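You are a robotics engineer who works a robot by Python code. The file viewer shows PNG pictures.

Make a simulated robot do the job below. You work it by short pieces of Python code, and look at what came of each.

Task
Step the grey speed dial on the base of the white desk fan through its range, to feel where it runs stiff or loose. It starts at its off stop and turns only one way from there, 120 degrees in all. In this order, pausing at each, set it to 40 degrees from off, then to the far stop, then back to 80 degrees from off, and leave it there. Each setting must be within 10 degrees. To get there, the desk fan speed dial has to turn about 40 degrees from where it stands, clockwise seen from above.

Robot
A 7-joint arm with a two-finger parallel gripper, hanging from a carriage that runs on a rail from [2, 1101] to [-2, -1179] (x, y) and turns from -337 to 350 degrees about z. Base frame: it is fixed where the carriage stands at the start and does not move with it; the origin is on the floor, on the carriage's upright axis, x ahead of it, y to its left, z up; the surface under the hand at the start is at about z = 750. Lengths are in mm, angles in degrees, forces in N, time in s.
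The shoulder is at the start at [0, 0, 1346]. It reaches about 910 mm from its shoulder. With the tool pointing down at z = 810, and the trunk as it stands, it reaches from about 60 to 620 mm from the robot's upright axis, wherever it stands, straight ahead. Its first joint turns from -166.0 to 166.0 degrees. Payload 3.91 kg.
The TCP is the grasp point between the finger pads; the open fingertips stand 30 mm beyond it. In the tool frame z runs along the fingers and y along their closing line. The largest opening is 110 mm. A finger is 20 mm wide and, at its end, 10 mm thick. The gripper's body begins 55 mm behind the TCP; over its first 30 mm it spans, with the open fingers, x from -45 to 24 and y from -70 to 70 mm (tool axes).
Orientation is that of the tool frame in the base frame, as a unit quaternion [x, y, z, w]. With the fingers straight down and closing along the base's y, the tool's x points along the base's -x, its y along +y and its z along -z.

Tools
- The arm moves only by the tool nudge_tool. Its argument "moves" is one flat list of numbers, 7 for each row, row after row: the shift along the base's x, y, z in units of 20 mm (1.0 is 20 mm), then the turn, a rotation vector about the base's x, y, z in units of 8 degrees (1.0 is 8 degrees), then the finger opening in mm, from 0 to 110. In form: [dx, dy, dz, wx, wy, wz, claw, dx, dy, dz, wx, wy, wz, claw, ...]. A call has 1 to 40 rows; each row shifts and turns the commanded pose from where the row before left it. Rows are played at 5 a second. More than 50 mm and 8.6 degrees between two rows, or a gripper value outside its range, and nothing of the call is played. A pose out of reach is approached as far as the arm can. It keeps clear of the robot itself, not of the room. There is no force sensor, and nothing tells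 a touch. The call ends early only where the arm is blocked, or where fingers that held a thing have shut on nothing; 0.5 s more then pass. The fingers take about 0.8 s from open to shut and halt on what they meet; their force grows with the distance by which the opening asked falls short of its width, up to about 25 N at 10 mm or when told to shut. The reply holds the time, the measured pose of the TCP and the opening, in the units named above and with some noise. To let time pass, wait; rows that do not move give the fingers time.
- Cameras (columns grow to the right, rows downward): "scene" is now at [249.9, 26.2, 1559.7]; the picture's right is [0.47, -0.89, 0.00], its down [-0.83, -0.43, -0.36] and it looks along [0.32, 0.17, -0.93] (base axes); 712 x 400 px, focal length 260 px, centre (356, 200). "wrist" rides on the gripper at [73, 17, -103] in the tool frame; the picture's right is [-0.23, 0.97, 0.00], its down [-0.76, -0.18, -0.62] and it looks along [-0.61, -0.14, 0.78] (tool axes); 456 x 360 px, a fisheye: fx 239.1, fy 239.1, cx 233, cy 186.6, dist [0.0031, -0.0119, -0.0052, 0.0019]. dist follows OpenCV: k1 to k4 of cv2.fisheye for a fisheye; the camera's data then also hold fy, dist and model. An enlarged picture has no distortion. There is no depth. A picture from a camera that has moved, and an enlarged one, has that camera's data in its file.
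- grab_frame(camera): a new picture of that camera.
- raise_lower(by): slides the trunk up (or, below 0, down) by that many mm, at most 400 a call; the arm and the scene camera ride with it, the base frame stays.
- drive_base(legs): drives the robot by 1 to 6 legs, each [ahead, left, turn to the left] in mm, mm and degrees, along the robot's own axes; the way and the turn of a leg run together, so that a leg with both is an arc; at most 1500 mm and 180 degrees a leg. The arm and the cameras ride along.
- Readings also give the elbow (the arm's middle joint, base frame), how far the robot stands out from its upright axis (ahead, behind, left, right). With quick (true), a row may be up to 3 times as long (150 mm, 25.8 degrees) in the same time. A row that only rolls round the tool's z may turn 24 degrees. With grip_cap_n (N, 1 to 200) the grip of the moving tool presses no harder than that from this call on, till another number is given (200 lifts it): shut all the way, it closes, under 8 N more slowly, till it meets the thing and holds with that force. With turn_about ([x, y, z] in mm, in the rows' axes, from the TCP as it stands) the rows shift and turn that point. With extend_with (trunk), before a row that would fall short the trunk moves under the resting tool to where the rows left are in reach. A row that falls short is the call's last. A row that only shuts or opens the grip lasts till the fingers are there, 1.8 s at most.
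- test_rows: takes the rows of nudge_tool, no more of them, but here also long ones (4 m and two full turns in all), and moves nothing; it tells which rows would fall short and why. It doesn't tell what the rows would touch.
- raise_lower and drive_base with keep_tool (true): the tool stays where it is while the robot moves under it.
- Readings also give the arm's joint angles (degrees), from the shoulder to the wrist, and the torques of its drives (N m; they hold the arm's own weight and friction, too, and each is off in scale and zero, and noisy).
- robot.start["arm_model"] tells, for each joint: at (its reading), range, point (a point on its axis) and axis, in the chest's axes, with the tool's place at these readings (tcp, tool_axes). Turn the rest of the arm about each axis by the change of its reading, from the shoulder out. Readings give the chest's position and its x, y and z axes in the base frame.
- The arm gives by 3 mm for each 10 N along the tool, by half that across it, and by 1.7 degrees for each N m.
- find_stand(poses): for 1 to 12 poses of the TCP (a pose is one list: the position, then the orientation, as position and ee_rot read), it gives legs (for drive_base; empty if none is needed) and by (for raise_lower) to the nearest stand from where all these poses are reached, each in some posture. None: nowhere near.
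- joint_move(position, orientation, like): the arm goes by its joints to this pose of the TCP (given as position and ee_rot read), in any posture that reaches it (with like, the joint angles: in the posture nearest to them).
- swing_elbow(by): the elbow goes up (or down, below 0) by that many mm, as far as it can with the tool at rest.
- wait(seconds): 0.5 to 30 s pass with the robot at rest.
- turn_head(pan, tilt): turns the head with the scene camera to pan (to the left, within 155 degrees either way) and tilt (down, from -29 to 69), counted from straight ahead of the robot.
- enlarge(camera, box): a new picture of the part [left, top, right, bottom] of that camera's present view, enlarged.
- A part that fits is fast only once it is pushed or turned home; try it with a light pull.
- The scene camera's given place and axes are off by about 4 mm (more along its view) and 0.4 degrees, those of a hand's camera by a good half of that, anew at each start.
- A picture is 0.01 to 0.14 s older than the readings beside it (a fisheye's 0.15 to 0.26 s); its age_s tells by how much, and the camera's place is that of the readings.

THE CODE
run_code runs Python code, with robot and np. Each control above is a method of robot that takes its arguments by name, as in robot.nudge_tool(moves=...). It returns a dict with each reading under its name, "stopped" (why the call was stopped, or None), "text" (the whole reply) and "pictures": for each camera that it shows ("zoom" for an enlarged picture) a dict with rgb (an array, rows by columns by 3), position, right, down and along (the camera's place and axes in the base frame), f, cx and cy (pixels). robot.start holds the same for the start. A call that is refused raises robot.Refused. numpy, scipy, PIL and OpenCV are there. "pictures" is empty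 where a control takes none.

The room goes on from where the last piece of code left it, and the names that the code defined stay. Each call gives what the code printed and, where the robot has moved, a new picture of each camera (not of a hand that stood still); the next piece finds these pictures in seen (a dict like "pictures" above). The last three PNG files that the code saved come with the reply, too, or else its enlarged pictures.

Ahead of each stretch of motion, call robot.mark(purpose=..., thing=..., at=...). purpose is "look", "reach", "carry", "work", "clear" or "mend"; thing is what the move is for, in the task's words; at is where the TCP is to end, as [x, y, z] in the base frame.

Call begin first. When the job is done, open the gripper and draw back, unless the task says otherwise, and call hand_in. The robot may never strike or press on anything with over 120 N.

Request:
begin()

```text
The code runs in /workdir/runs/start0.
time: 0.0
position: [474.0, 89.9, 934.5]
ee_rot: [-0.001, 1.0, 0.0, 0.0]
opening: 110.0
joint angles: [9.2, 21.3, -25.4, 96.1, 9.9, -115.2, 18.8]
joint torques: [-1.77, 12.27, 1.28, 7.06, -0.03, -0.04, 0.05]
elbow: [159.8, -8.4, 1026.5]
trunk travel left (down, up): [-268.0, 312.0]
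robot x, y, heading: [-3.5, 1.9, 0.1]
stands out: [524.0, 94.0, 160.0, 94.0]
chest position: [0.2, -0.1, 1346.2]
chest axes: [[1.0, 0.0, 0.0], [0.0, 1.0, 0.0], [0.0, 0.0, 1.0]]
head pan, tilt: [27.7, 68.8]
at 0 s; pictures: scene, wrist
```

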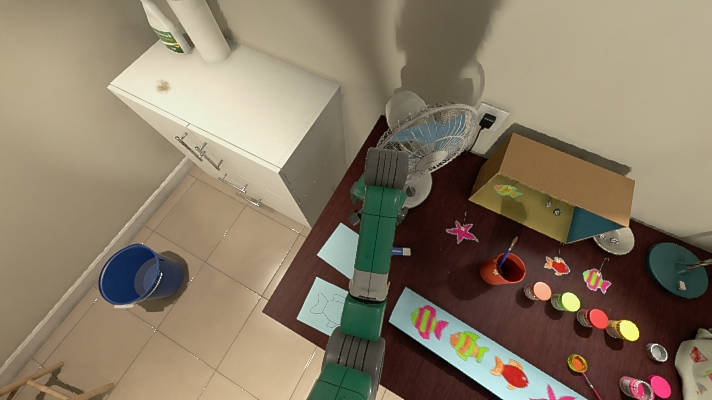

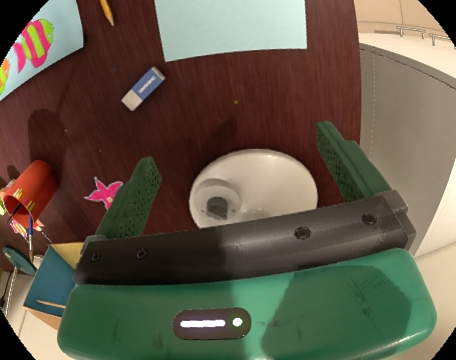

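```python
import numpy as np, cv2
from PIL import Image
print(robot.start.keys())
for k,p in robot.start['pictures'].items():
    print(k,{a:b for a,b in p.items() if a!='rgb'})
print(robot.start['arm_model'])
z1=robot.enlarge(camera='scene',box=[340,80,500,240])['pictures']['zoom']
z2=robot.enlarge(camera='wrist',box=[175,135,325,245])['pictures']['zoom']
z3=robot.enlarge(camera='scene',box=[390,160,450,215])['pictures']['zoom']
for z in (z1,z2,z3): print({a:b for a,b in z.items() if a!='rgb'},z['rgb'].shape)
```

```text
dict_keys(['stopped', 'text', 'time', 'position', 'ee_rot', 'opening', 'joint angles', 'joint torques', 'elbow', 'trunk travel left (down, up)', 'robot x, y, heading', 'stands out', 'chest position', 'chest axes', 'head pan, tilt', 'pictures', 'arm_model'])
scene {'position': array([ 249.9,   26.2, 1559.7]), 'right': array([ 0.4652, -0.8852,  0.    ]), 'down': array([-0.8251, -0.4336, -0.3624]), 'along': array([ 0.3208,  0.1686, -0.932 ]), 'f': 260.4, 'cx': 356.0, 'cy': 200.0, 'age_s': 0.038}
wrist {'position': array([ 400.1,  105.7, 1036.6]), 'right': array([ 0.2272,  0.9738, -0.001 ]), 'down': array([ 0.7622, -0.1772,  0.6226]), 'along': array([ 0.6061, -0.1422, -0.7825]), 'f': 239.1, 'cx': 233.0, 'cy': 186.6, 'fy': 239.1, 'dist': array([ 0.0031, -0.0119, -0.0052,  0.0019]), 'model': 'fisheye', 'age_s': 0.205}
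{'at': [9.25, 21.3, -25.4, 96.08, 9.93, -115.17, 18.85], 'range': [[-164.0, 164.0], [-66.0, 124.0], [-147.0, 147.0], [2.0, 147.0], [-164.0, 164.0], [-115.0, 115.0], [-172.0, 172.0]], 'point': [[0.0, 0.0, 102.8], [0.0, 0.0, 0.0], [38.3, -6.2, -99.4], [161.3, -10.0, -319.0], [272.6, 21.3, -305.6], [473.2, 89.8, -206.1], [473.2, 89.8, -276.1]], 'axis': [[0.0, 0.0, -1.0], [-0.1607, -0.987, 0.0], [0.3586, -0.0584, -0.9317], [0.2493, -0.9558, 0.1559], [0.8566, 0.2927, 0.4249], [0.3235, -0.9462, -0.0002], [-0.0004, 0.0001, -1.0]], 'slides': [False, False, False, False, False, False, False], 'tcp': [473.1, 89.9, -411.1], 'tool_axes': [[-1.0, -0.0004, 0.0004], [-0.0004, 1.0, 0.0001], [-0.0004, 0.0001, -1.0]]}
{'position': array([ 249.9,   26.2, 1559.7]), 'right': array([ 0.4652, -0.8852,  0.    ]), 'down': array([-0.8251, -0.4336, -0.3624]), 'along': array([ 0.3208,  0.1686, -0.932 ]), 'f': 650.9, 'cx': 196.0, 'cy': 300.0, 'age_s': 0.038} (400, 712, 3)
{'position': array([ 400.1,  105.7, 1036.6]), 'right': array([ 0.2272,  0.9738, -0.001 ]), 'down': array([ 0.7622, -0.1772,  0.6226]), 'along': array([ 0.6061, -0.1422, -0.7825]), 'f': 684.3, 'cx': 172.8, 'cy': 216.9, 'age_s': 0.205} (456, 456, 3)
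{'position': array([ 249.9,   26.2, 1559.7]), 'right': array([ 0.4652, -0.8852,  0.    ]), 'down': array([-0.8251, -0.4336, -0.3624]), 'along': array([ 0.3208,  0.1686, -0.932 ]), 'f': 1893.7, 'cx': -109.5, 'cy': 290.9, 'age_s': 0.038} (400, 712, 3)
at 0 s; pictures: 002_zoom.png, 003_zoom.png, 004_zoom.png
```

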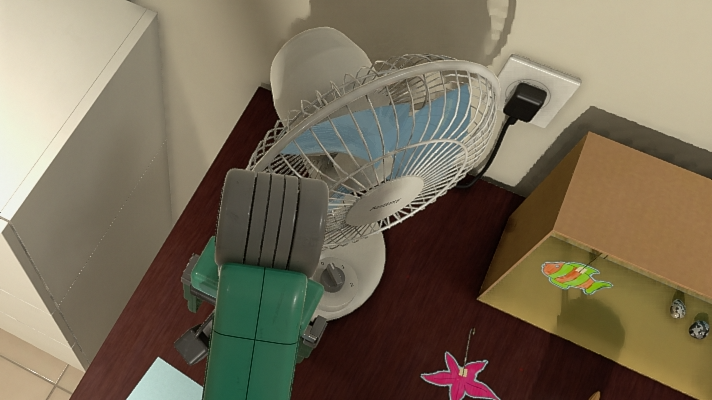

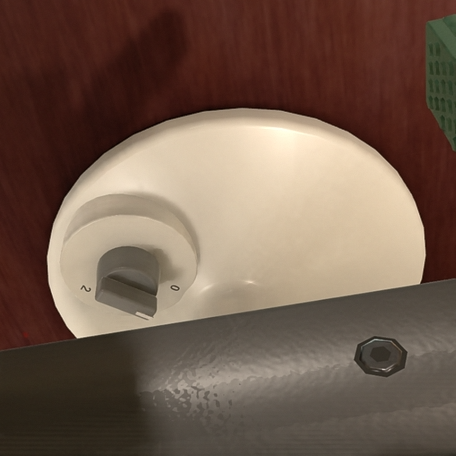

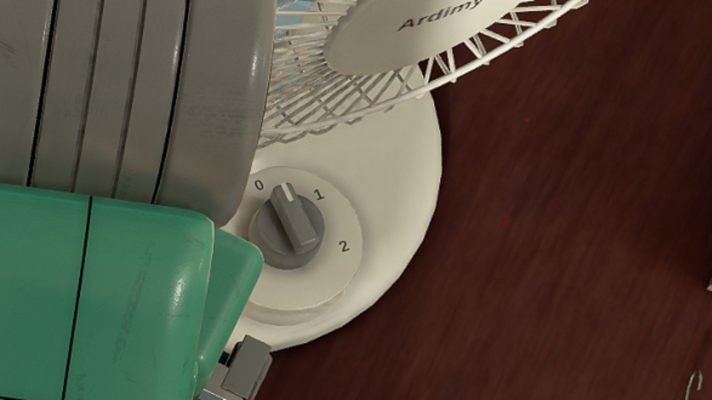

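```python
zs=robot.enlarge(camera='scene',box=[398,180,424,204])['pictures']['zoom']
zw=robot.enlarge(camera='wrist',box=[187,172,247,232])['pictures']['zoom']
zc=robot.enlarge(camera='scene',box=[370,90,490,190])['pictures']['zoom']
for z in (zs,zw,zc): print({a:b for a,b in z.items() if a!='rgb'},z['rgb'].shape)
Image.fromarray(zs['rgb']).resize((1424,800),Image.LANCZOS).save('a.png')
Image.fromarray(zw['rgb']).resize((912,912),Image.LANCZOS).save('b.png')
Image.fromarray(zc['rgb']).resize((1424,800),Image.LANCZOS).save('c.png')
```

```text
{'position': array([ 249.9,   26.2, 1559.7]), 'right': array([ 0.4652, -0.8852,  0.    ]), 'down': array([-0.8251, -0.4336, -0.3624]), 'along': array([ 0.3208,  0.1686, -0.932 ]), 'f': 4166.1, 'cx': -524.0, 'cy': 328.0, 'age_s': 0.038} (400, 712, 3)
{'position': array([ 400.1,  105.7, 1036.6]), 'right': array([ 0.2272,  0.9738, -0.001 ]), 'down': array([ 0.7622, -0.1772,  0.6226]), 'along': array([ 0.6061, -0.1422, -0.7825]), 'f': 1701.1, 'cx': 345.0, 'cy': 114.7, 'age_s': 0.205} (456, 456, 3)
{'position': array([ 249.9,   26.2, 1559.7]), 'right': array([ 0.4652, -0.8852,  0.    ]), 'down': array([-0.8251, -0.4336, -0.3624]), 'along': array([ 0.3208,  0.1686, -0.932 ]), 'f': 1041.5, 'cx': 60.0, 'cy': 440.0, 'age_s': 0.038} (400, 712, 3)
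at 0 s; pictures: a.png, b.png, c.png
```

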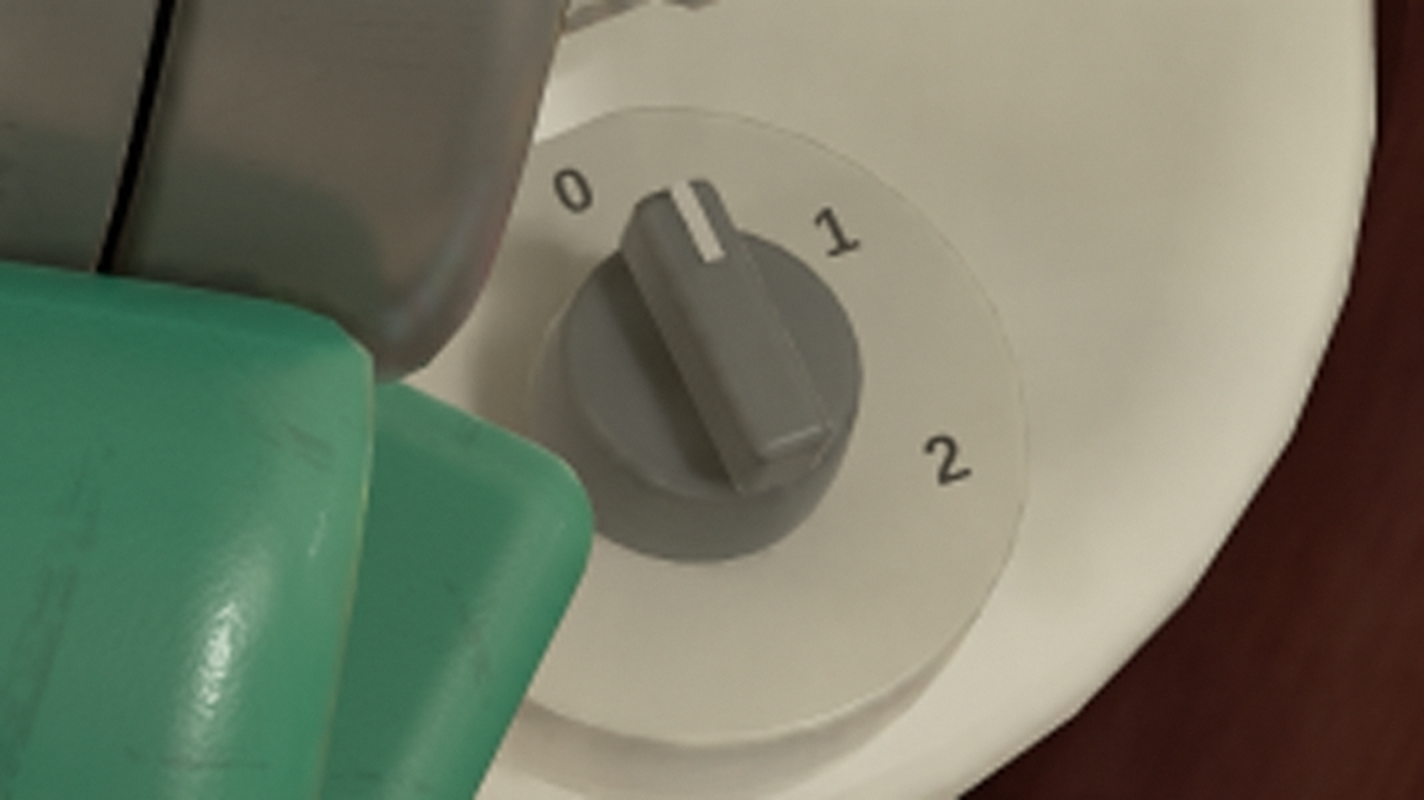

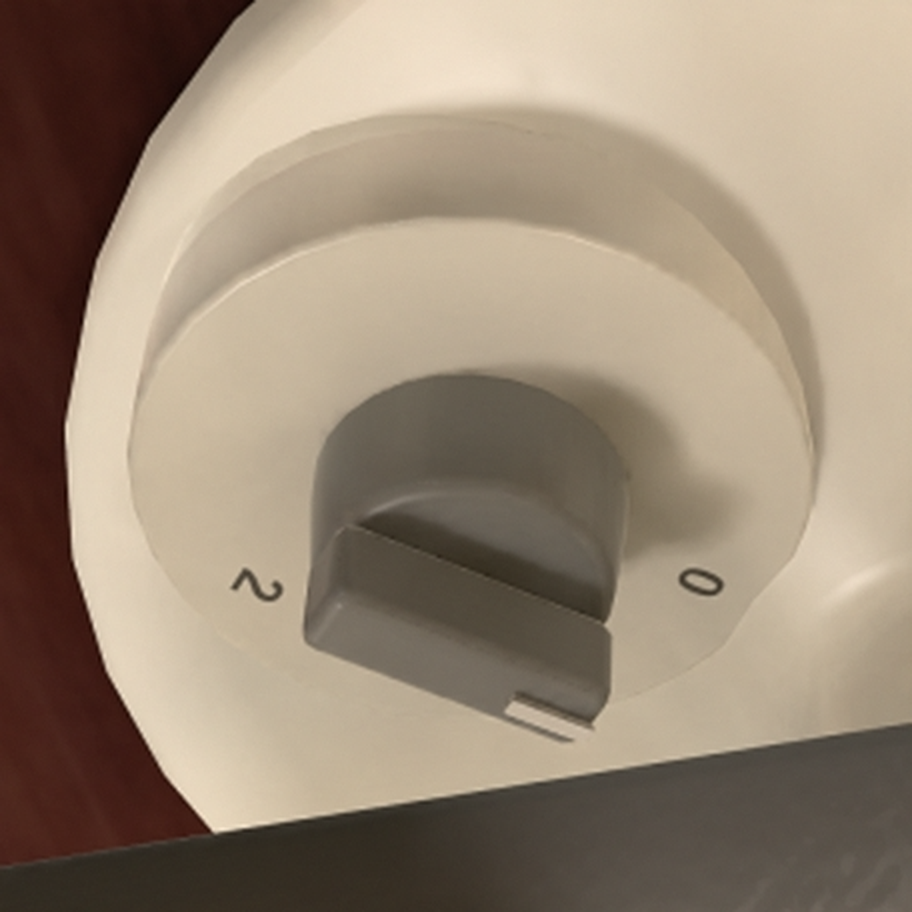

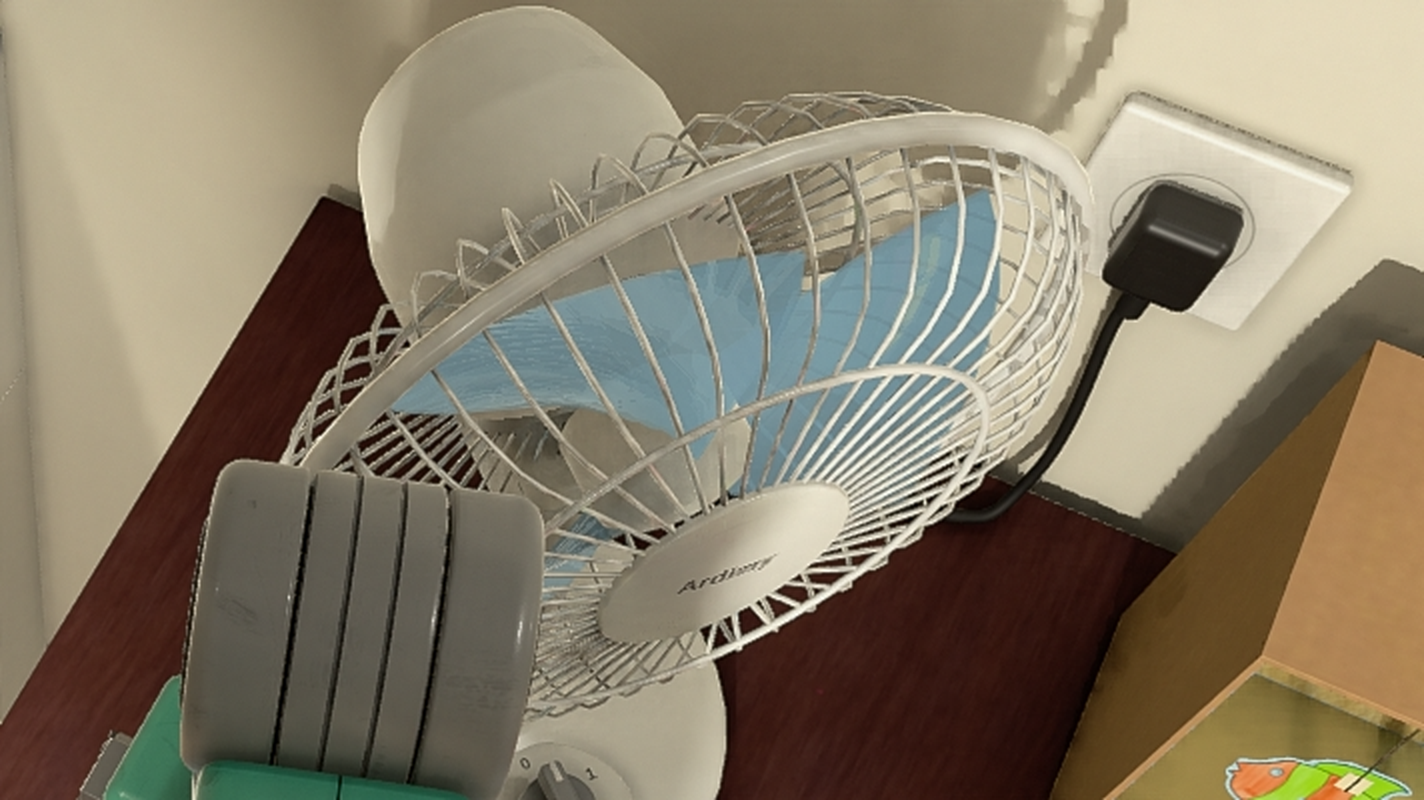

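```python
def ray(p,u,v):
    if p.get('model')=='fisheye':
        K=np.array([[p['f'],0,p['cx']],[0,p['fy'],p['cy']],[0,0,1.]])
        x,y=cv2.fisheye.undistortPoints(np.array([[[u,v]]],float),K,np.array(p['dist']))[0,0]
    else:
        x,y=(u-p['cx'])/p['f'],(v-p['cy'])/p['f']
    d=x*np.array(p['right'])+y*np.array(p['down'])+np.array(p['along'])
    return np.array(p['position'],float),d/np.linalg.norm(d)
def tri(*rs):
    A=np.zeros((3,3));b=np.zeros(3)
    for o,d in rs:
        M=np.eye(3)-np.outer(d,d);A+=M;b+=M@o
    X=np.linalg.solve(A,b)
    return X,[round(float(np.linalg.norm(np.cross(X-o,d))),1) for o,d in rs]
def atz(p,u,v,z):
    o,d=ray(p,u,v);return o+d*(z-o[2])/d[2]
def proj(p,X):
    X=np.atleast_2d(X)-np.array(p['position'])
    c=np.stack([X@p['right'],X@p['down'],X@p['along']],1)
    if p.get('model')=='fisheye':
        r=np.hypot(c[:,0],c[:,1]);th=np.arctan2(r,c[:,2]);k=p['dist']
        td=th*(1+k[0]*th**2+k[1]*th**4+k[2]*th**6+k[3]*th**8)
        return np.stack([p['cx']+p['f']*td*c[:,0]/r,p['cy']+p['fy']*td*c[:,1]/r],1)
    return np.stack([p['cx']+p['f']*c[:,0]/c[:,2],p['cy']+p['f']*c[:,1]/c[:,2]],1)
np.set_printoptions(precision=1,suppress=True)
pts={'0':((573,191),(701,583)),'2':((946,460),(257,585)),'ptr_out':((680,183),(583,735)),'ptr_in':((713,260),(508,708)),'tail':((797,440),(322,625))}
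for k,(a,b) in pts.items():
    X,e=tri(ray(zs,a[0]/2,a[1]/2),ray(zw,b[0]/2,b[1]/2));print(k,X,e)
for z in (770,780,790,800,810):
    print(z,[ (k,atz(zs,a[0]/2,a[1]/2,z)[:2],atz(zw,b[0]/2,b[1]/2,z)[:2]) for k,(a,b) in pts.items() if k in('0','2')])
e1=robot.enlarge(camera='scene',box=[385,215,485,270])['pictures']['zoom']
e2=robot.enlarge(camera='wrist',box=[70,60,220,215])['pictures']['zoom']
Image.fromarray(e1['rgb']).resize((1424,800),Image.LANCZOS).save('a.png')
Image.fromarray(e2['rgb']).resize((912,912),Image.LANCZOS).save('b.png')
```

```text
0 [642.9  46.7 780.1] [3.4, 3.4]
2 [635.2   0.5 776.8] [3.3, 3.3]
ptr_out [635.4  36.8 806.4] [3.2, 3.2]
ptr_in [629.3  30.7 806.9] [3.4, 3.4]
tail [617.2  15.5 803.6] [3.4, 3.4]
770 [('0', array([646.,  44.]), array([654.9,  47.2])), ('2', array([636. ,  -2.1]), array([644.2,  -0.1]))]
780 [('0', array([641. ,  43.8]), array([645.4,  49.4])), ('2', array([631.1,  -1.7]), array([635.1,   3.9]))]
790 [('0', array([636. ,  43.6]), array([635.8,  51.6])), ('2', array([626.2,  -1.3]), array([625.9,   7.8]))]
800 [('0', array([631. ,  43.4]), array([626.2,  53.8])), ('2', array([621.4,  -1. ]), array([616.8,  11.8]))]
810 [('0', array([626. ,  43.1]), array([616.7,  56. ])), ('2', array([616.5,  -0.6]), array([607.6,  15.8]))]
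at 0 s; pictures: a.png, b.png
```

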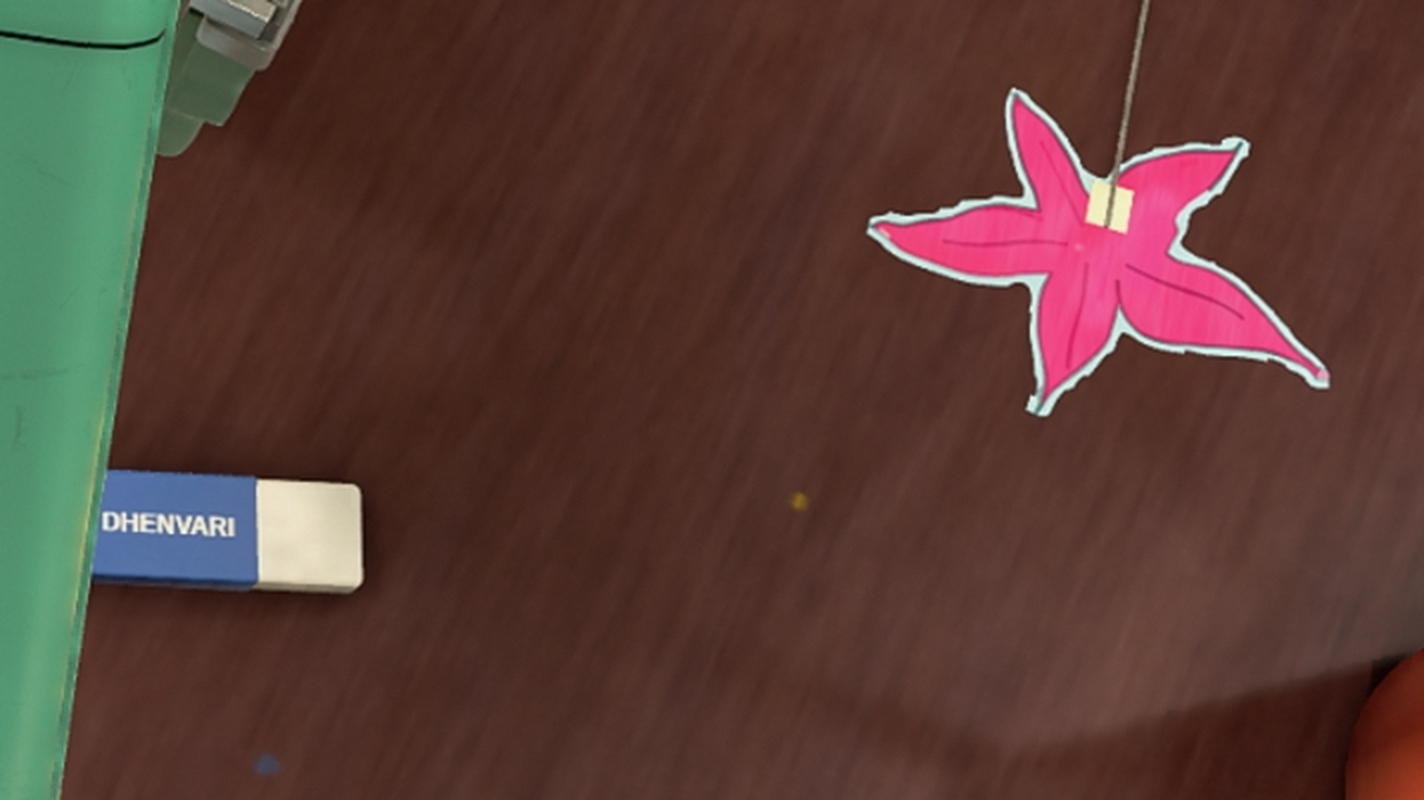

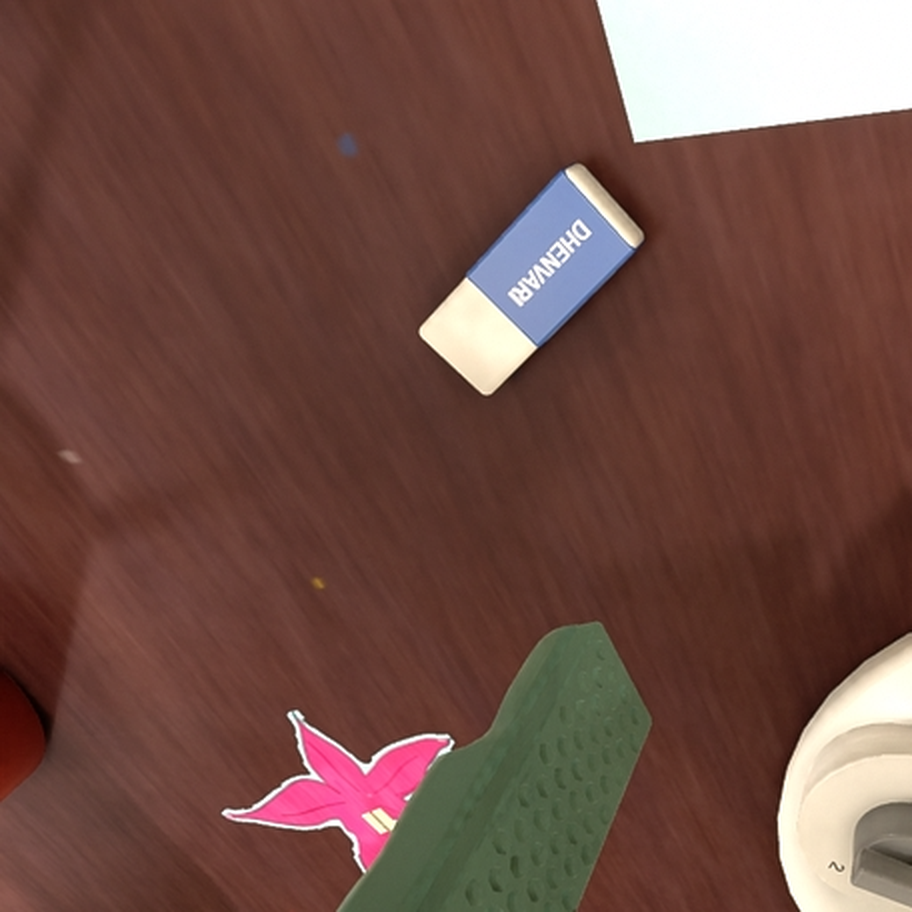

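```python
for k,(a,b) in {'blue':((265,765),(347,145)),'yel':((798,501),(318,583)),'star1':((1040,412),(295,714)),'star2':((1326,381),(224,814)),'er':((257,479),(538,347)),'tape':((1110,206),(378,821))}.items():
    print(k,*tri(ray(e1,a[0]/2,a[1]/2),ray(e2,b[0]/2,b[1]/2)), atz(e1,a[0]/2,a[1]/2,750),atz(e2,b[0]/2,b[1]/2,750))
from scipy.optimize import least_squares
def circ2(P):
    A=np.c_[2*P[:,:2],np.ones(len(P))];s=np.linalg.lstsq(A,(P[:,:2]**2).sum(1),rcond=None)[0]
    r=np.sqrt(s[2]+s[0]**2+s[1]**2);return s[:2],r,np.linalg.norm(P[:,:2]-s[:2],axis=1)-r
bp=[(48,262),(55,215),(80,176),(130,135),(200,112),(260,109),(330,122),(390,163),(420,215),(425,260),(58,305),(75,335)]
for z in (752,758,764):
    print(z,*circ2(np.array([atz(z2,u,v,z) for u,v in bp])))
rim=[(318,462),(370,402),(440,342),(530,281),(620,230),(720,184),(820,149),(900,130),(970,126),(1030,142),(1070,175),(1086,220)]
inner=[(550,530),(600,490),(670,447),(750,409),(830,381),(900,369),(950,373),(980,395),(987,430),(965,480),(920,530),(860,575),(800,612),(730,650)]
cap=[(600,615),(615,580),(660,541),(720,507),(780,486),(825,483),(848,503),(835,540),(790,582),(730,618),(670,638),(625,641)]
def fitc(p,px,D,az0,sc=2):
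    rs=[ray(p,u/sc,v/sc) for u,v in px]
    o=rs[0][0];m=np.mean([r[1] for r in rs],0)
    def un(x):
        d=np.array([x[0],x[1],-1.]);d/=np.linalg.norm(d);C=o+D*d
        n=np.array([np.cos(x[2])*np.cos(x[3]),np.sin(x[2])*np.cos(x[3]),np.sin(x[3])]);return C,n
    def f(x):
        C,n=un(x);a=np.cross(n,[0,0,1]);a/=np.linalg.norm(a);b=np.cross(a,n)
        t=np.linspace(0,2*np.pi,3000)[:,None]
        Q=proj(p,C+x[4]*(a*np.cos(t)+b*np.sin(t)))
        return [np.min(np.linalg.norm(Q-np.array(q)/sc,axis=1)) for q in px]
    def g(x):
        C,n=un(x)
        return [np.linalg.norm(o+d*((C-o)@n)/(d@n)-C)/x[4]-1 for o,d in rs]
    s=least_squares(g,[m[0]/-m[2],m[1]/-m[2],np.radians(az0),0,80],x_scale=[.01,.01,.1,.1,10])
    return un(s.x)[0],np.degrees(s.x[2:4]),s.x[4],np.max(f(s.x))
for nm,px in (('rim',rim),('inner',inner),('cap',cap)):
    print(nm,*fitc(zc,px,700,225))
```

```text
blue [404.7 -60.6 727.8] [0.9, 0.9] [399.7 -58.  750. ] [405.2 -49.  750. ]
yel [ 512.7 -141.4  733. ] [2.1, 2.1] [ 505.2 -138.1  750. ] [ 508.6 -127.9  750. ]
star1 [ 557.4 -182.1  733.1] [2.7, 2.7] [ 548.3 -178.2  750. ] [ 551.4 -166.2  750. ]
star2 [ 592.4 -235.8  736. ] [2.2, 2.2] [ 584.3 -231.7  750. ] [ 585.8 -220.1  750. ]
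er [459.8 -32.9 736.3] [1.7, 1.7] [454.7 -31.7 750. ] [458.7 -26.9 750. ]
tape [ 607.9 -178.7  737.4] [2.4, 2.4] [ 600.  -176.3  750. ] [ 601.8 -166.6  750. ]
752 [668.5  78.4] 106.40993525166604 [-1.4 -0.5 -0.4  0.9  0.5  0.1  0.8 -0.6 -1.   0.5 -0.6  1.8]
758 [662.8  78.9] 104.16657751621385 [-1.4 -0.5 -0.3  0.9  0.4  0.1  0.8 -0.6 -1.   0.5 -0.6  1.7]
764 [657.1  79.5] 101.9232197807618 [-1.3 -0.4 -0.3  0.9  0.4  0.1  0.8 -0.6 -1.   0.5 -0.6  1.7]
rim [654.2  45.5 988.6] [228.3  -0.3] 140.186431460011 1.6671833908681264
inner [640.   13.1 978.6] [226.8   0.8] 86.62467561820483 1.509392156520263
cap [635.7  11.4 975.8] [226.6   2.1] 42.078612970756275 0.5391506468889886
at 0 s; pictures: none, as the robot has not moved
```

```python
g1=robot.enlarge(camera='scene',box=[420,120,660,300])['pictures']['zoom']
g2=robot.enlarge(camera='scene',box=[335,140,435,240])['pictures']['zoom']
S0=robot.start['pictures']['scene'];W0=robot.start['pictures']['wrist']
Image.fromarray(g1['rgb']).resize((1424,800),Image.LANCZOS).save('a.png')
Image.fromarray(g2['rgb']).resize((1424,800),Image.LANCZOS).save('b.png')
Image.fromarray(W0['rgb']).resize((1368,1080),Image.LANCZOS).save('c.png')
print(atz(S0,263,311,750),atz(S0,382,115,750),atz(S0,325,350,750),atz(S0,490,160,750))
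```

```text
[103.  249.7 750. ] [883.3 246.9 750. ] [100.9  43.4 750. ] [ 884.6 -177.4  750. ]
at 0 s; pictures: a.png, b.png, c.png
```

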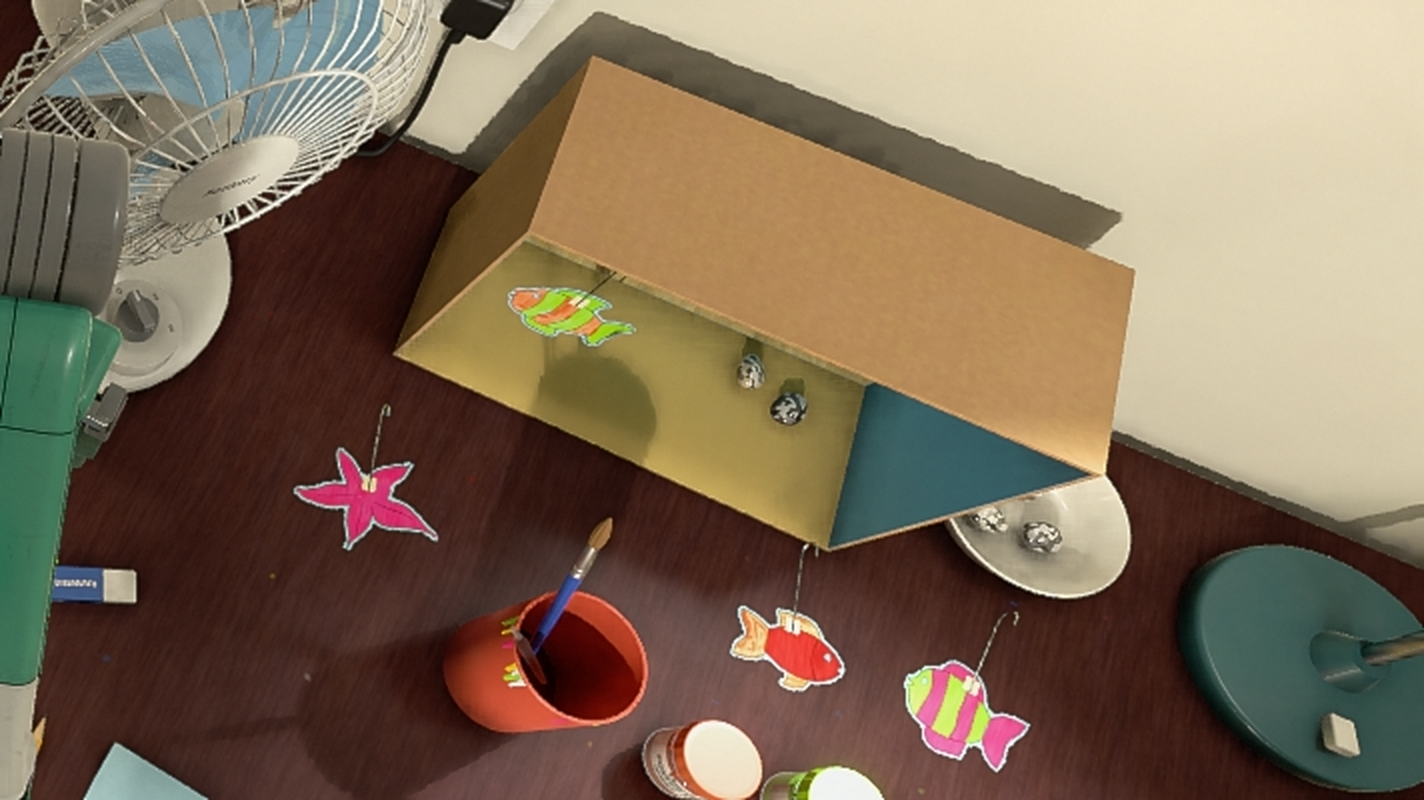

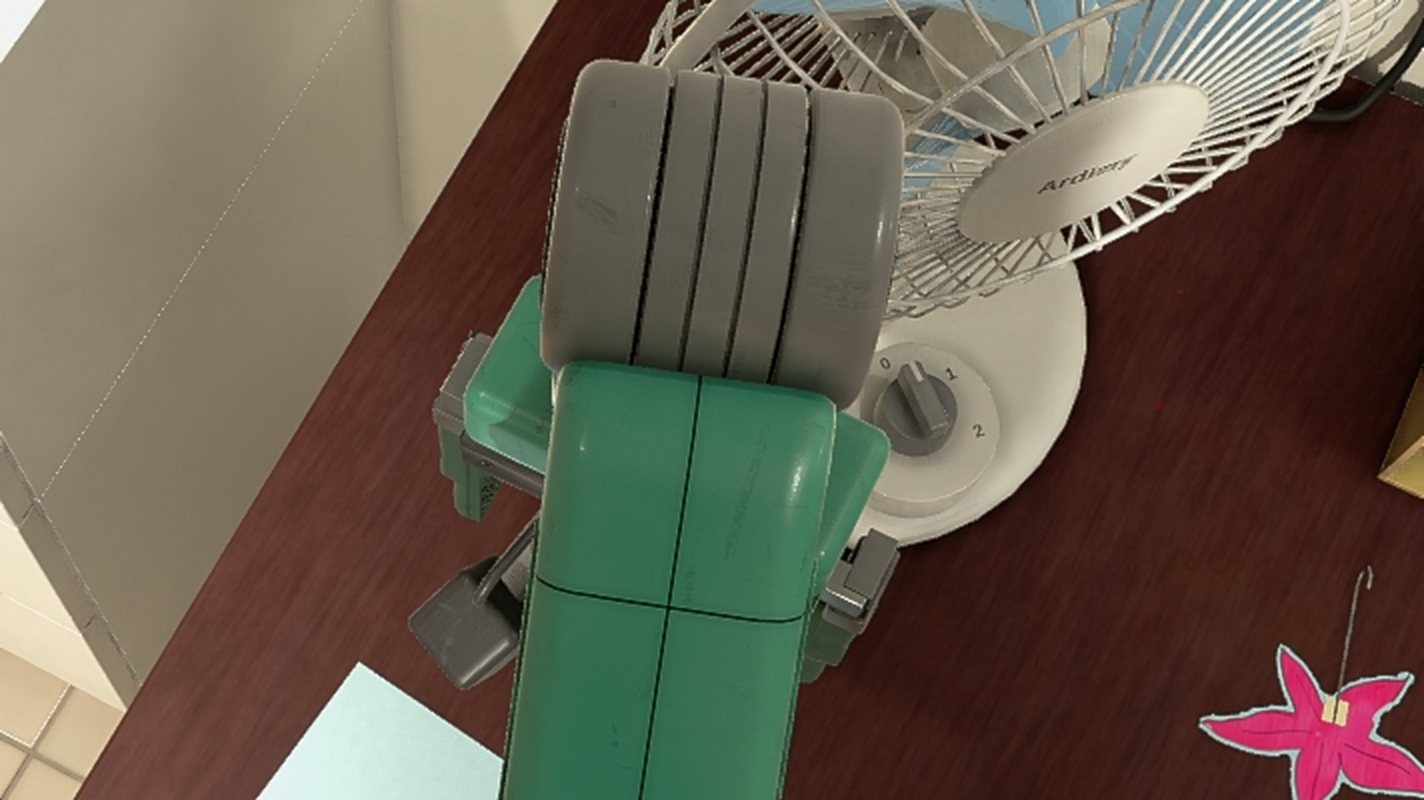

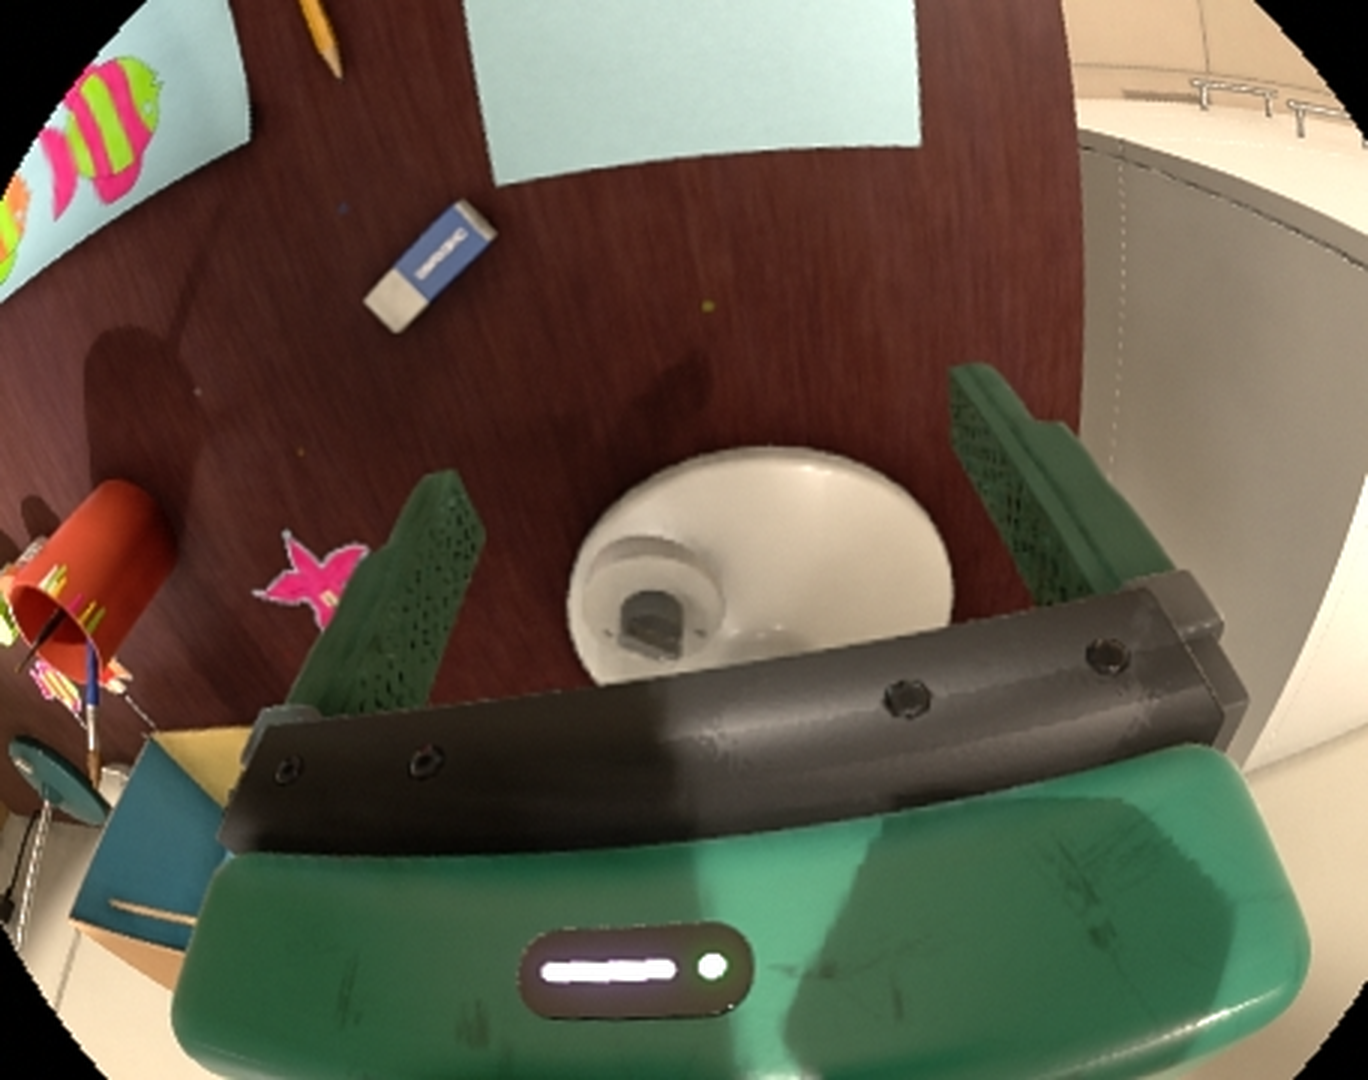

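```python
from scipy.spatial.transform import Rotation as Rot
P0=np.array(robot.start['position']);R0=Rot.from_quat(robot.start['ee_rot']).as_matrix()
def tool_atx(u,v,x):
    o,d=ray(W0,u/3,v/3);o=R0.T@(o-P0);d=R0.T@d;return o+d*(x-o[0])/d[0]
for u,v in [(230,858),(172,1010),(1205,745),(1308,950),(1150,1070),(700,845)]: print('green',tool_atx(u,v,23))
for u,v in [(270,725),(222,835),(1150,588),(1225,725)]: print('rail',tool_atx(u,v,18))
for u,v,x in [(452,472,10),(485,530,-10),(428,474,10),(950,370,10),(952,440,-10),(990,366,10),(385,547,10),(1062,423,10)]: print('tip',tool_atx(u,v,x))
for u,v,z in [(890,440,1047),(468,400,1047),(535,278,1047),(410,622,1050),(463,688,1045),(465,570,1050),(520,650,1050),(585,62,1160),(903,105,1160)]: print('scene',R0.T@(atz(g2,u/2,v/2,z)-P0))
print('box',[atz(g1,u/2,v/2,750) for u,v in [(395,355),(830,550),(448,212)]])
for z in (900,930,950,970): print(z,atz(g1,528/2,235/2,z),atz(g1,1104/2,476/2,z))
print('cup',atz(g1,500/2,672/2,750),[atz(g1,583/2,658/2,z) for z in (850,870,890)])
print('brush',tri(ray(g1,610/2,520/2),ray(W0,95/3,785/3)),tri(ray(g1,517/2,632/2),ray(W0,18/3,670/3)))
```

```text
green [ 23.  -49.1 -73.9]
green [ 23.  -50.5 -93.5]
green [ 23.   47.6 -74. ]
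green [ 23.   49.1 -94.6]
green [ 23.   34.1 -98.4]
green [ 23.    4.  -73.5]
rail [ 18.  -58.8 -49.3]
rail [ 18.  -58.9 -67.8]
rail [ 18.   54.5 -49.9]
rail [ 18.   53.9 -69.8]
tip [ 10.  -54.8  27.2]
tip [-10.  -56.7  32.9]
tip [ 10.  -61.8  29.3]
tip [10.  52.4 26.6]
tip [-10.   53.6  32.3]
tip [10.  60.7 25.6]
tip [ 10.  -62.6   2.7]
tip [10.  65.1 -0.2]
scene [ -13.1  -62.2 -112.5]
scene [  28.7   42.7 -112.5]
scene [ -12.1   43.3 -112.5]
scene [  91.4   26.4 -115.5]
scene [  99.4    7.  -110.5]
scene [  72.5   20.5 -115.5]
scene [  85.    -1.9 -115.5]
scene [ -13.1   34.4 -225.5]
scene [ -35.8  -32.9 -225.5]
box [array([ 704., -160.,  750.]), array([ 705.3, -479.5,  750. ]), array([ 839.4, -157.5,  750. ])]
900 [ 738.  -173.8  900. ] [ 740.6 -519.4  900. ]
930 [ 715.8 -164.7  930. ] [ 718.3 -494.6  930. ]
950 [ 701.  -158.6  950. ] [ 703.4 -478.   950. ]
970 [ 686.2 -152.5  970. ] [ 688.5 -461.5  970. ]
cup [ 515.9 -298.4  750. ] [array([ 514. , -299.8,  850. ]), array([ 506.6, -290.6,  870. ]), array([ 499.1, -281.4,  890. ])]
brush (array([ 581.1, -269.1,  899.8]), [1.5, 1.5]) (array([ 496.3, -241.1,  897.6]), [3.1, 3.1])
at 0 s; pictures: none, as the robot has not moved
```

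```python
AZ=228.5
def hd(a): a=np.radians(a);return np.array([np.cos(a),np.sin(a),0])
Z=np.array([0,0,1.])
fr=hd(AZ);lat=hd(AZ+90)
# dial centre in scene camera (platform circle)
pl=[(620,110),(680,107),(780,124),(880,175),(970,265),(1020,370),(1025,480),(980,600),(900,685),(800,733),(700,744),(600,730),(535,702)]
plw=[(130,455),(150,378),(220,296),(320,238),(440,216),(560,230),(680,278),(770,360),(812,480),(790,560)]
for z in (778,783,788,793):
    print(z,circ2(np.array([atz(zs,u/2,v/2,z) for u,v in pl]))[:2],circ2(np.array([atz(zw,u/2,v/2,z) for u,v in plw])))
Ds=np.r_[circ2(np.array([atz(zs,u/2,v/2,786) for u,v in pl]))[0],786]
o=np.array(zc['position'])
for nm,px in (('rim',rim),('inner',inner),('cap',cap)):
    C,_,R,_=fitc(zc,px,700,225);k=((Ds-o)@lat)/((C-o)@lat);C=o+k*(C-o);print(nm,C,R*k,(C-Ds)@fr)
prof=[(136,-37),(136,-25),(131,-14),(122,-4),(110,3),(80,11),(39,15),(0,18)]
def cage(D,zc0=1012):
    out=[]
    for (r0,s0),(r1,s1) in zip(prof[:-1],prof[1:]):
        for k in np.linspace(0,1,4,endpoint=False):
            r=r0+(r1-r0)*k;s=s0+(s1-s0)*k;t=np.linspace(0,2*np.pi,180)[:,None]
            out.append(np.array([D[0],D[1],zc0])+s*fr+r*(lat*np.cos(t)+Z*np.sin(t)))
    return np.vstack(out)
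im=np.array(Image.fromarray(zc['rgb']).resize((1424,800),Image.LANCZOS))
for r,s in prof:
    t=np.linspace(0,2*np.pi,120)[:,None]
    for q in proj(zc,np.array([Ds[0],Ds[1],1012])+s*fr+r*(lat*np.cos(t)+Z*np.sin(t)))*2: cv2.circle(im,(int(q[0]),int(q[1])),2,(255,0,0),-1)
Image.fromarray(im).save('a.png')
```

```text
778 (array([623.7,  23.8]), np.float64(35.2260040107839)) (array([627.9,  29.1]), np.float64(34.9495255932889), array([ 0.2, -0.1, -0.3,  0.2,  0.2, -0.1, -0.1, -0.1,  0.2, -0.1]))
783 (array([621.3,  23.9]), np.float64(35.000687367506615)) (array([623.5,  30.6]), np.float64(34.273780705564285), array([ 0.2, -0.1, -0.3,  0.2,  0.2, -0.1, -0.1, -0.1,  0.2, -0.1]))
788 (array([618.9,  23.9]), np.float64(34.77537072421732)) (array([619.1,  32.1]), np.float64(33.59803581782678), array([ 0.2, -0.1, -0.3,  0.1,  0.2, -0.1, -0.1, -0.1,  0.2, -0.1]))
793 (array([616.5,  23.9]), np.float64(34.55005408094523)) (array([614.7,  33.6]), np.float64(32.922290930103955), array([ 0.2, -0. , -0.3,  0.1,  0.2, -0.1, -0.1, -0.1,  0.2, -0.1]))
rim [ 638.4   44.8 1010.9] 134.70740952322532 -27.937717054637307
inner [ 611.2   14.  1021.6] 80.21951085699638 13.118151312315973
cap [ 609.7   12.4 1015.2] 39.24327472651933 15.337587844746741
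at 0 s; pictures: a.png
```

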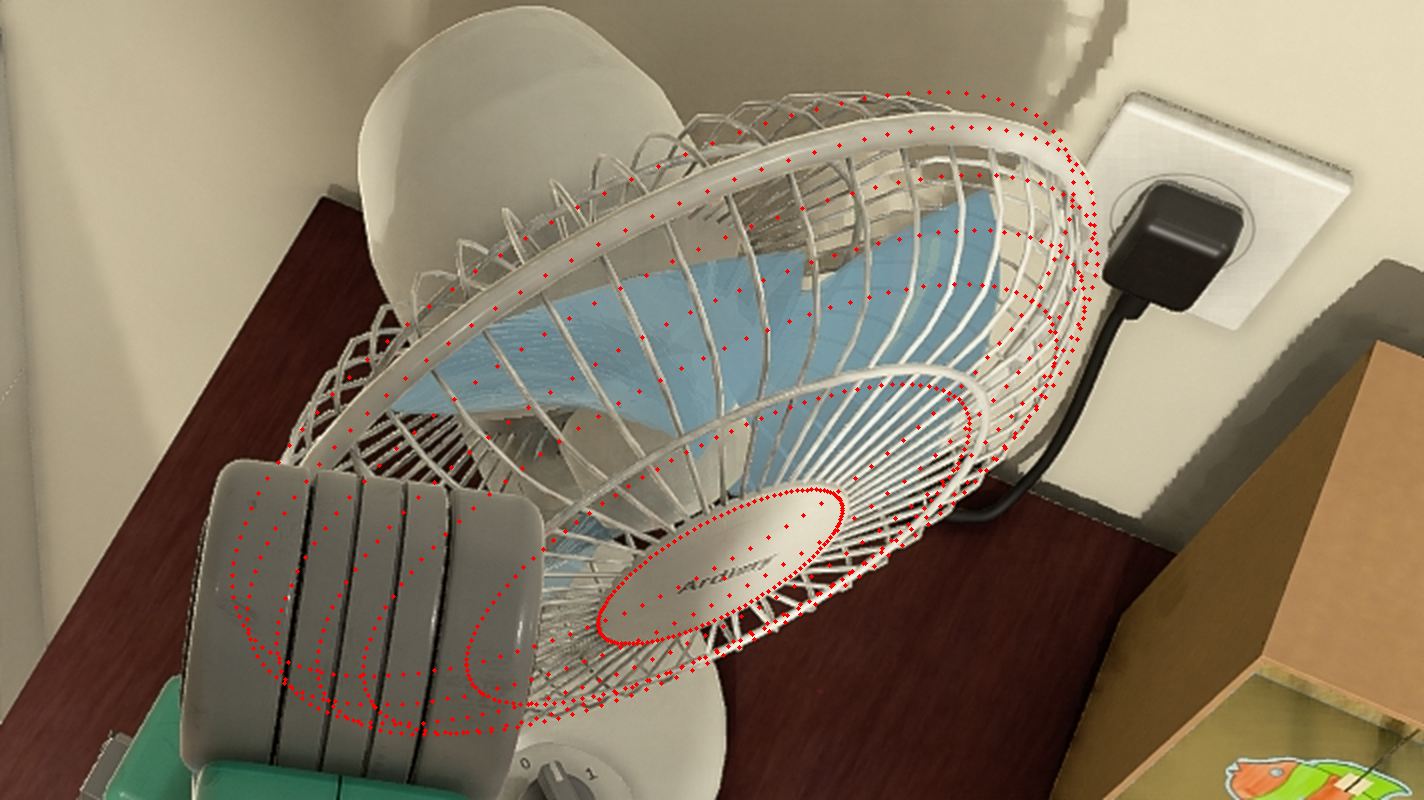

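```python
zp=785
Dw=np.r_[circ2(np.array([atz(zw,u/2,v/2,zp) for u,v in plw]))[0],zp];print(Dw)
print('hub foot r',[np.linalg.norm(atz(zw,u/2,v/2,zp)-Dw).round(1) for u,v in [(330,430),(380,390),(460,374),(540,388),(600,425)]])
for h in (12,14,16,18): print('hub top',h,[np.linalg.norm((atz(zw,u/2,v/2,zp+h)-Dw)[:2]).round(1) for u,v in [(380,503),(460,483),(540,500),(590,540)]])
for h in (22,24,26,28): print('blade top',h,[np.array([(atz(zw,u/2,v/2,zp+h)-Dw)@a for a in (fr,lat)]) for u,v in [(308,640),(340,603),(605,700),(570,742),(590,733)]])
from scipy.spatial import cKDTree
def Rtool(az,tilt):
    t=np.radians(tilt);z=-hd(az)*np.sin(t)-Z*np.cos(t);y=hd(az-90);return np.stack([np.cross(y,z),y,z],1)
def boxpts(lo,hi,st=5):
    g=np.stack(np.meshgrid(*[np.linspace(a,b,int((b-a)/st)+2) for a,b in zip(lo,hi)]),-1).reshape(-1,3);return g
def cyl(r,z0,z1):
    t=np.linspace(0,2*np.pi,40);return np.array([[r*np.cos(a),r*np.sin(a),z] for a in t for z in np.arange(z0,z1+1,5)])
H_big=np.vstack([boxpts((-45,-55,-115),(24,55,-55)),boxpts((-20,-62,-75),(20,62,-48)),cyl(48,-250,-115)])
H_small=np.vstack([boxpts((-25,-52,-110),(24,52,-72)),boxpts((-20,-60,-75),(20,60,-48)),cyl(42,-245,-110)])
camb=np.array([73,17,-103])+boxpts((-18,-18,-28),(18,18,2))@np.array([[-0.23,0.97,0],[-0.76,-0.18,-0.62],[-0.61,-0.14,0.78]])
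prof=[(r,s+3) for r,s in prof]+[]
T=cKDTree(cage(Dw))
def grasp(az,tilt,D=Dw,clear=3,past=9):
    R=Rtool(az,tilt);t=np.radians(tilt)
    z=D[2]+clear+30*np.cos(t)+10*np.sin(t);back=30*np.sin(t)-past
    return np.r_[(D+hd(az)*back)[:2],z],R
for tilt in (45,50,55,60,65,70):
    s=[]
    for rel in (0,-40,-50,-60,-70,-80,-90,-100):
        P,R=grasp(AZ+rel,tilt);s.append('%d: %2.0f/%2.0f'%(rel,T.query(P+H_big@R.T)[0].min(),T.query(P+H_small@R.T)[0].min()))
    print(tilt,s,'cam low',(P+camb@R.T)[:,2].min().round())
def pose(P,R): return list(map(float,np.r_[P,Rot.from_matrix(R).as_quat()]))
for tilt in (55,62):
  for rels in ((0,-40),(20,-60),(30,-50),(40,-40),(40,-80),(50,-70)):
    r=robot.find_stand(poses=[pose(*grasp(AZ+a,tilt)) for a in np.linspace(*rels,5)]);print(tilt,rels,r['text'])
```

```text
[621.8  31.2 785. ]
hub foot r [np.float64(15.5), np.float64(15.1), np.float64(14.5), np.float64(14.6), np.float64(15.2)]
hub top 12 [np.float64(11.6), np.float64(11.1), np.float64(11.7), np.float64(12.8)]
hub top 14 [np.float64(12.9), np.float64(13.0), np.float64(13.2), np.float64(13.5)]
hub top 16 [np.float64(14.3), np.float64(14.8), np.float64(14.9), np.float64(14.5)]
hub top 18 [np.float64(15.8), np.float64(16.7), np.float64(16.5), np.float64(15.6)]
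blade top 22 [array([12.8,  6.9]), array([12.1,  0.9]), array([-16. ,   0.7]), array([-15.7,   7.6]), array([-16.8,   5.5])]
blade top 24 [array([13.4,  4.9]), array([12.8, -1. ]), array([-15. ,  -1.2]), array([-14.7,   5.6]), array([-15.9,   3.6])]
blade top 26 [array([14.1,  3. ]), array([13.5, -2.8]), array([-14.1,  -3.1]), array([-13.8,   3.7]), array([-14.9,   1.6])]
blade top 28 [array([14.8,  1.1]), array([14.2, -4.7]), array([-13.2,  -5. ]), array([-12.9,   1.7]), array([-14. ,  -0.3])]
45 ['0: 19/42', '-40:  1/18', '-50:  0/11', '-60:  1/ 4', '-70:  0/ 1', '-80:  0/ 0', '-90:  0/ 0', '-100:  0/ 0'] cam low 817.0
50 ['0: 27/48', '-40:  7/27', '-50:  1/20', '-60:  1/14', '-70:  0/ 7', '-80:  0/ 1', '-90:  0/ 0', '-100:  0/ 1'] cam low 804.0
55 ['0: 35/55', '-40: 14/36', '-50:  9/29', '-60:  3/23', '-70:  0/18', '-80:  0/ 8', '-90:  1/ 0', '-100:  0/ 1'] cam low 790.0
60 ['0: 43/62', '-40: 21/45', '-50: 16/38', '-60: 11/31', '-70:  7/27', '-80:  4/19', '-90:  1/11', '-100:  1/ 5'] cam low 775.0
65 ['0: 51/69', '-40: 29/52', '-50: 23/46', '-60: 18/40', '-70: 15/35', '-80: 12/30', '-90: 10/23', '-100:  8/18'] cam low 760.0
70 ['0: 60/75', '-40: 37/59', '-50: 31/54', '-60: 26/49', '-70: 22/44', '-80: 19/41', '-90: 18/34', '-100: 16/30'] cam low 745.0
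55 (0, -40) legs: []
by: -200.0
55 (20, -60) legs: []
by: -200.0
55 (30, -50) legs: [[-0.1, -76.7, 0.0]]
by: -200.0
55 (40, -40) legs: [[-0.1, -76.7, 0.0]]
by: -200.0
55 (40, -80) legs: [[-0.1, -76.7, 0.0]]
by: -200.0
55 (50, -70) legs: None
by: None
62 (0, -40) legs: []
by: -200.0
62 (20, -60) legs: []
by: -200.0
62 (30, -50) legs: [[-0.1, -76.7, 0.0]]
by: -200.0
62 (40, -40) legs: [[-0.1, -76.7, 0.0]]
by: -200.0
62 (40, -80) legs: [[-0.1, -76.7, 0.0]]
by: -200.0
62 (50, -70) legs: None
by: None
at 0 s; pictures: scene, wrist
```

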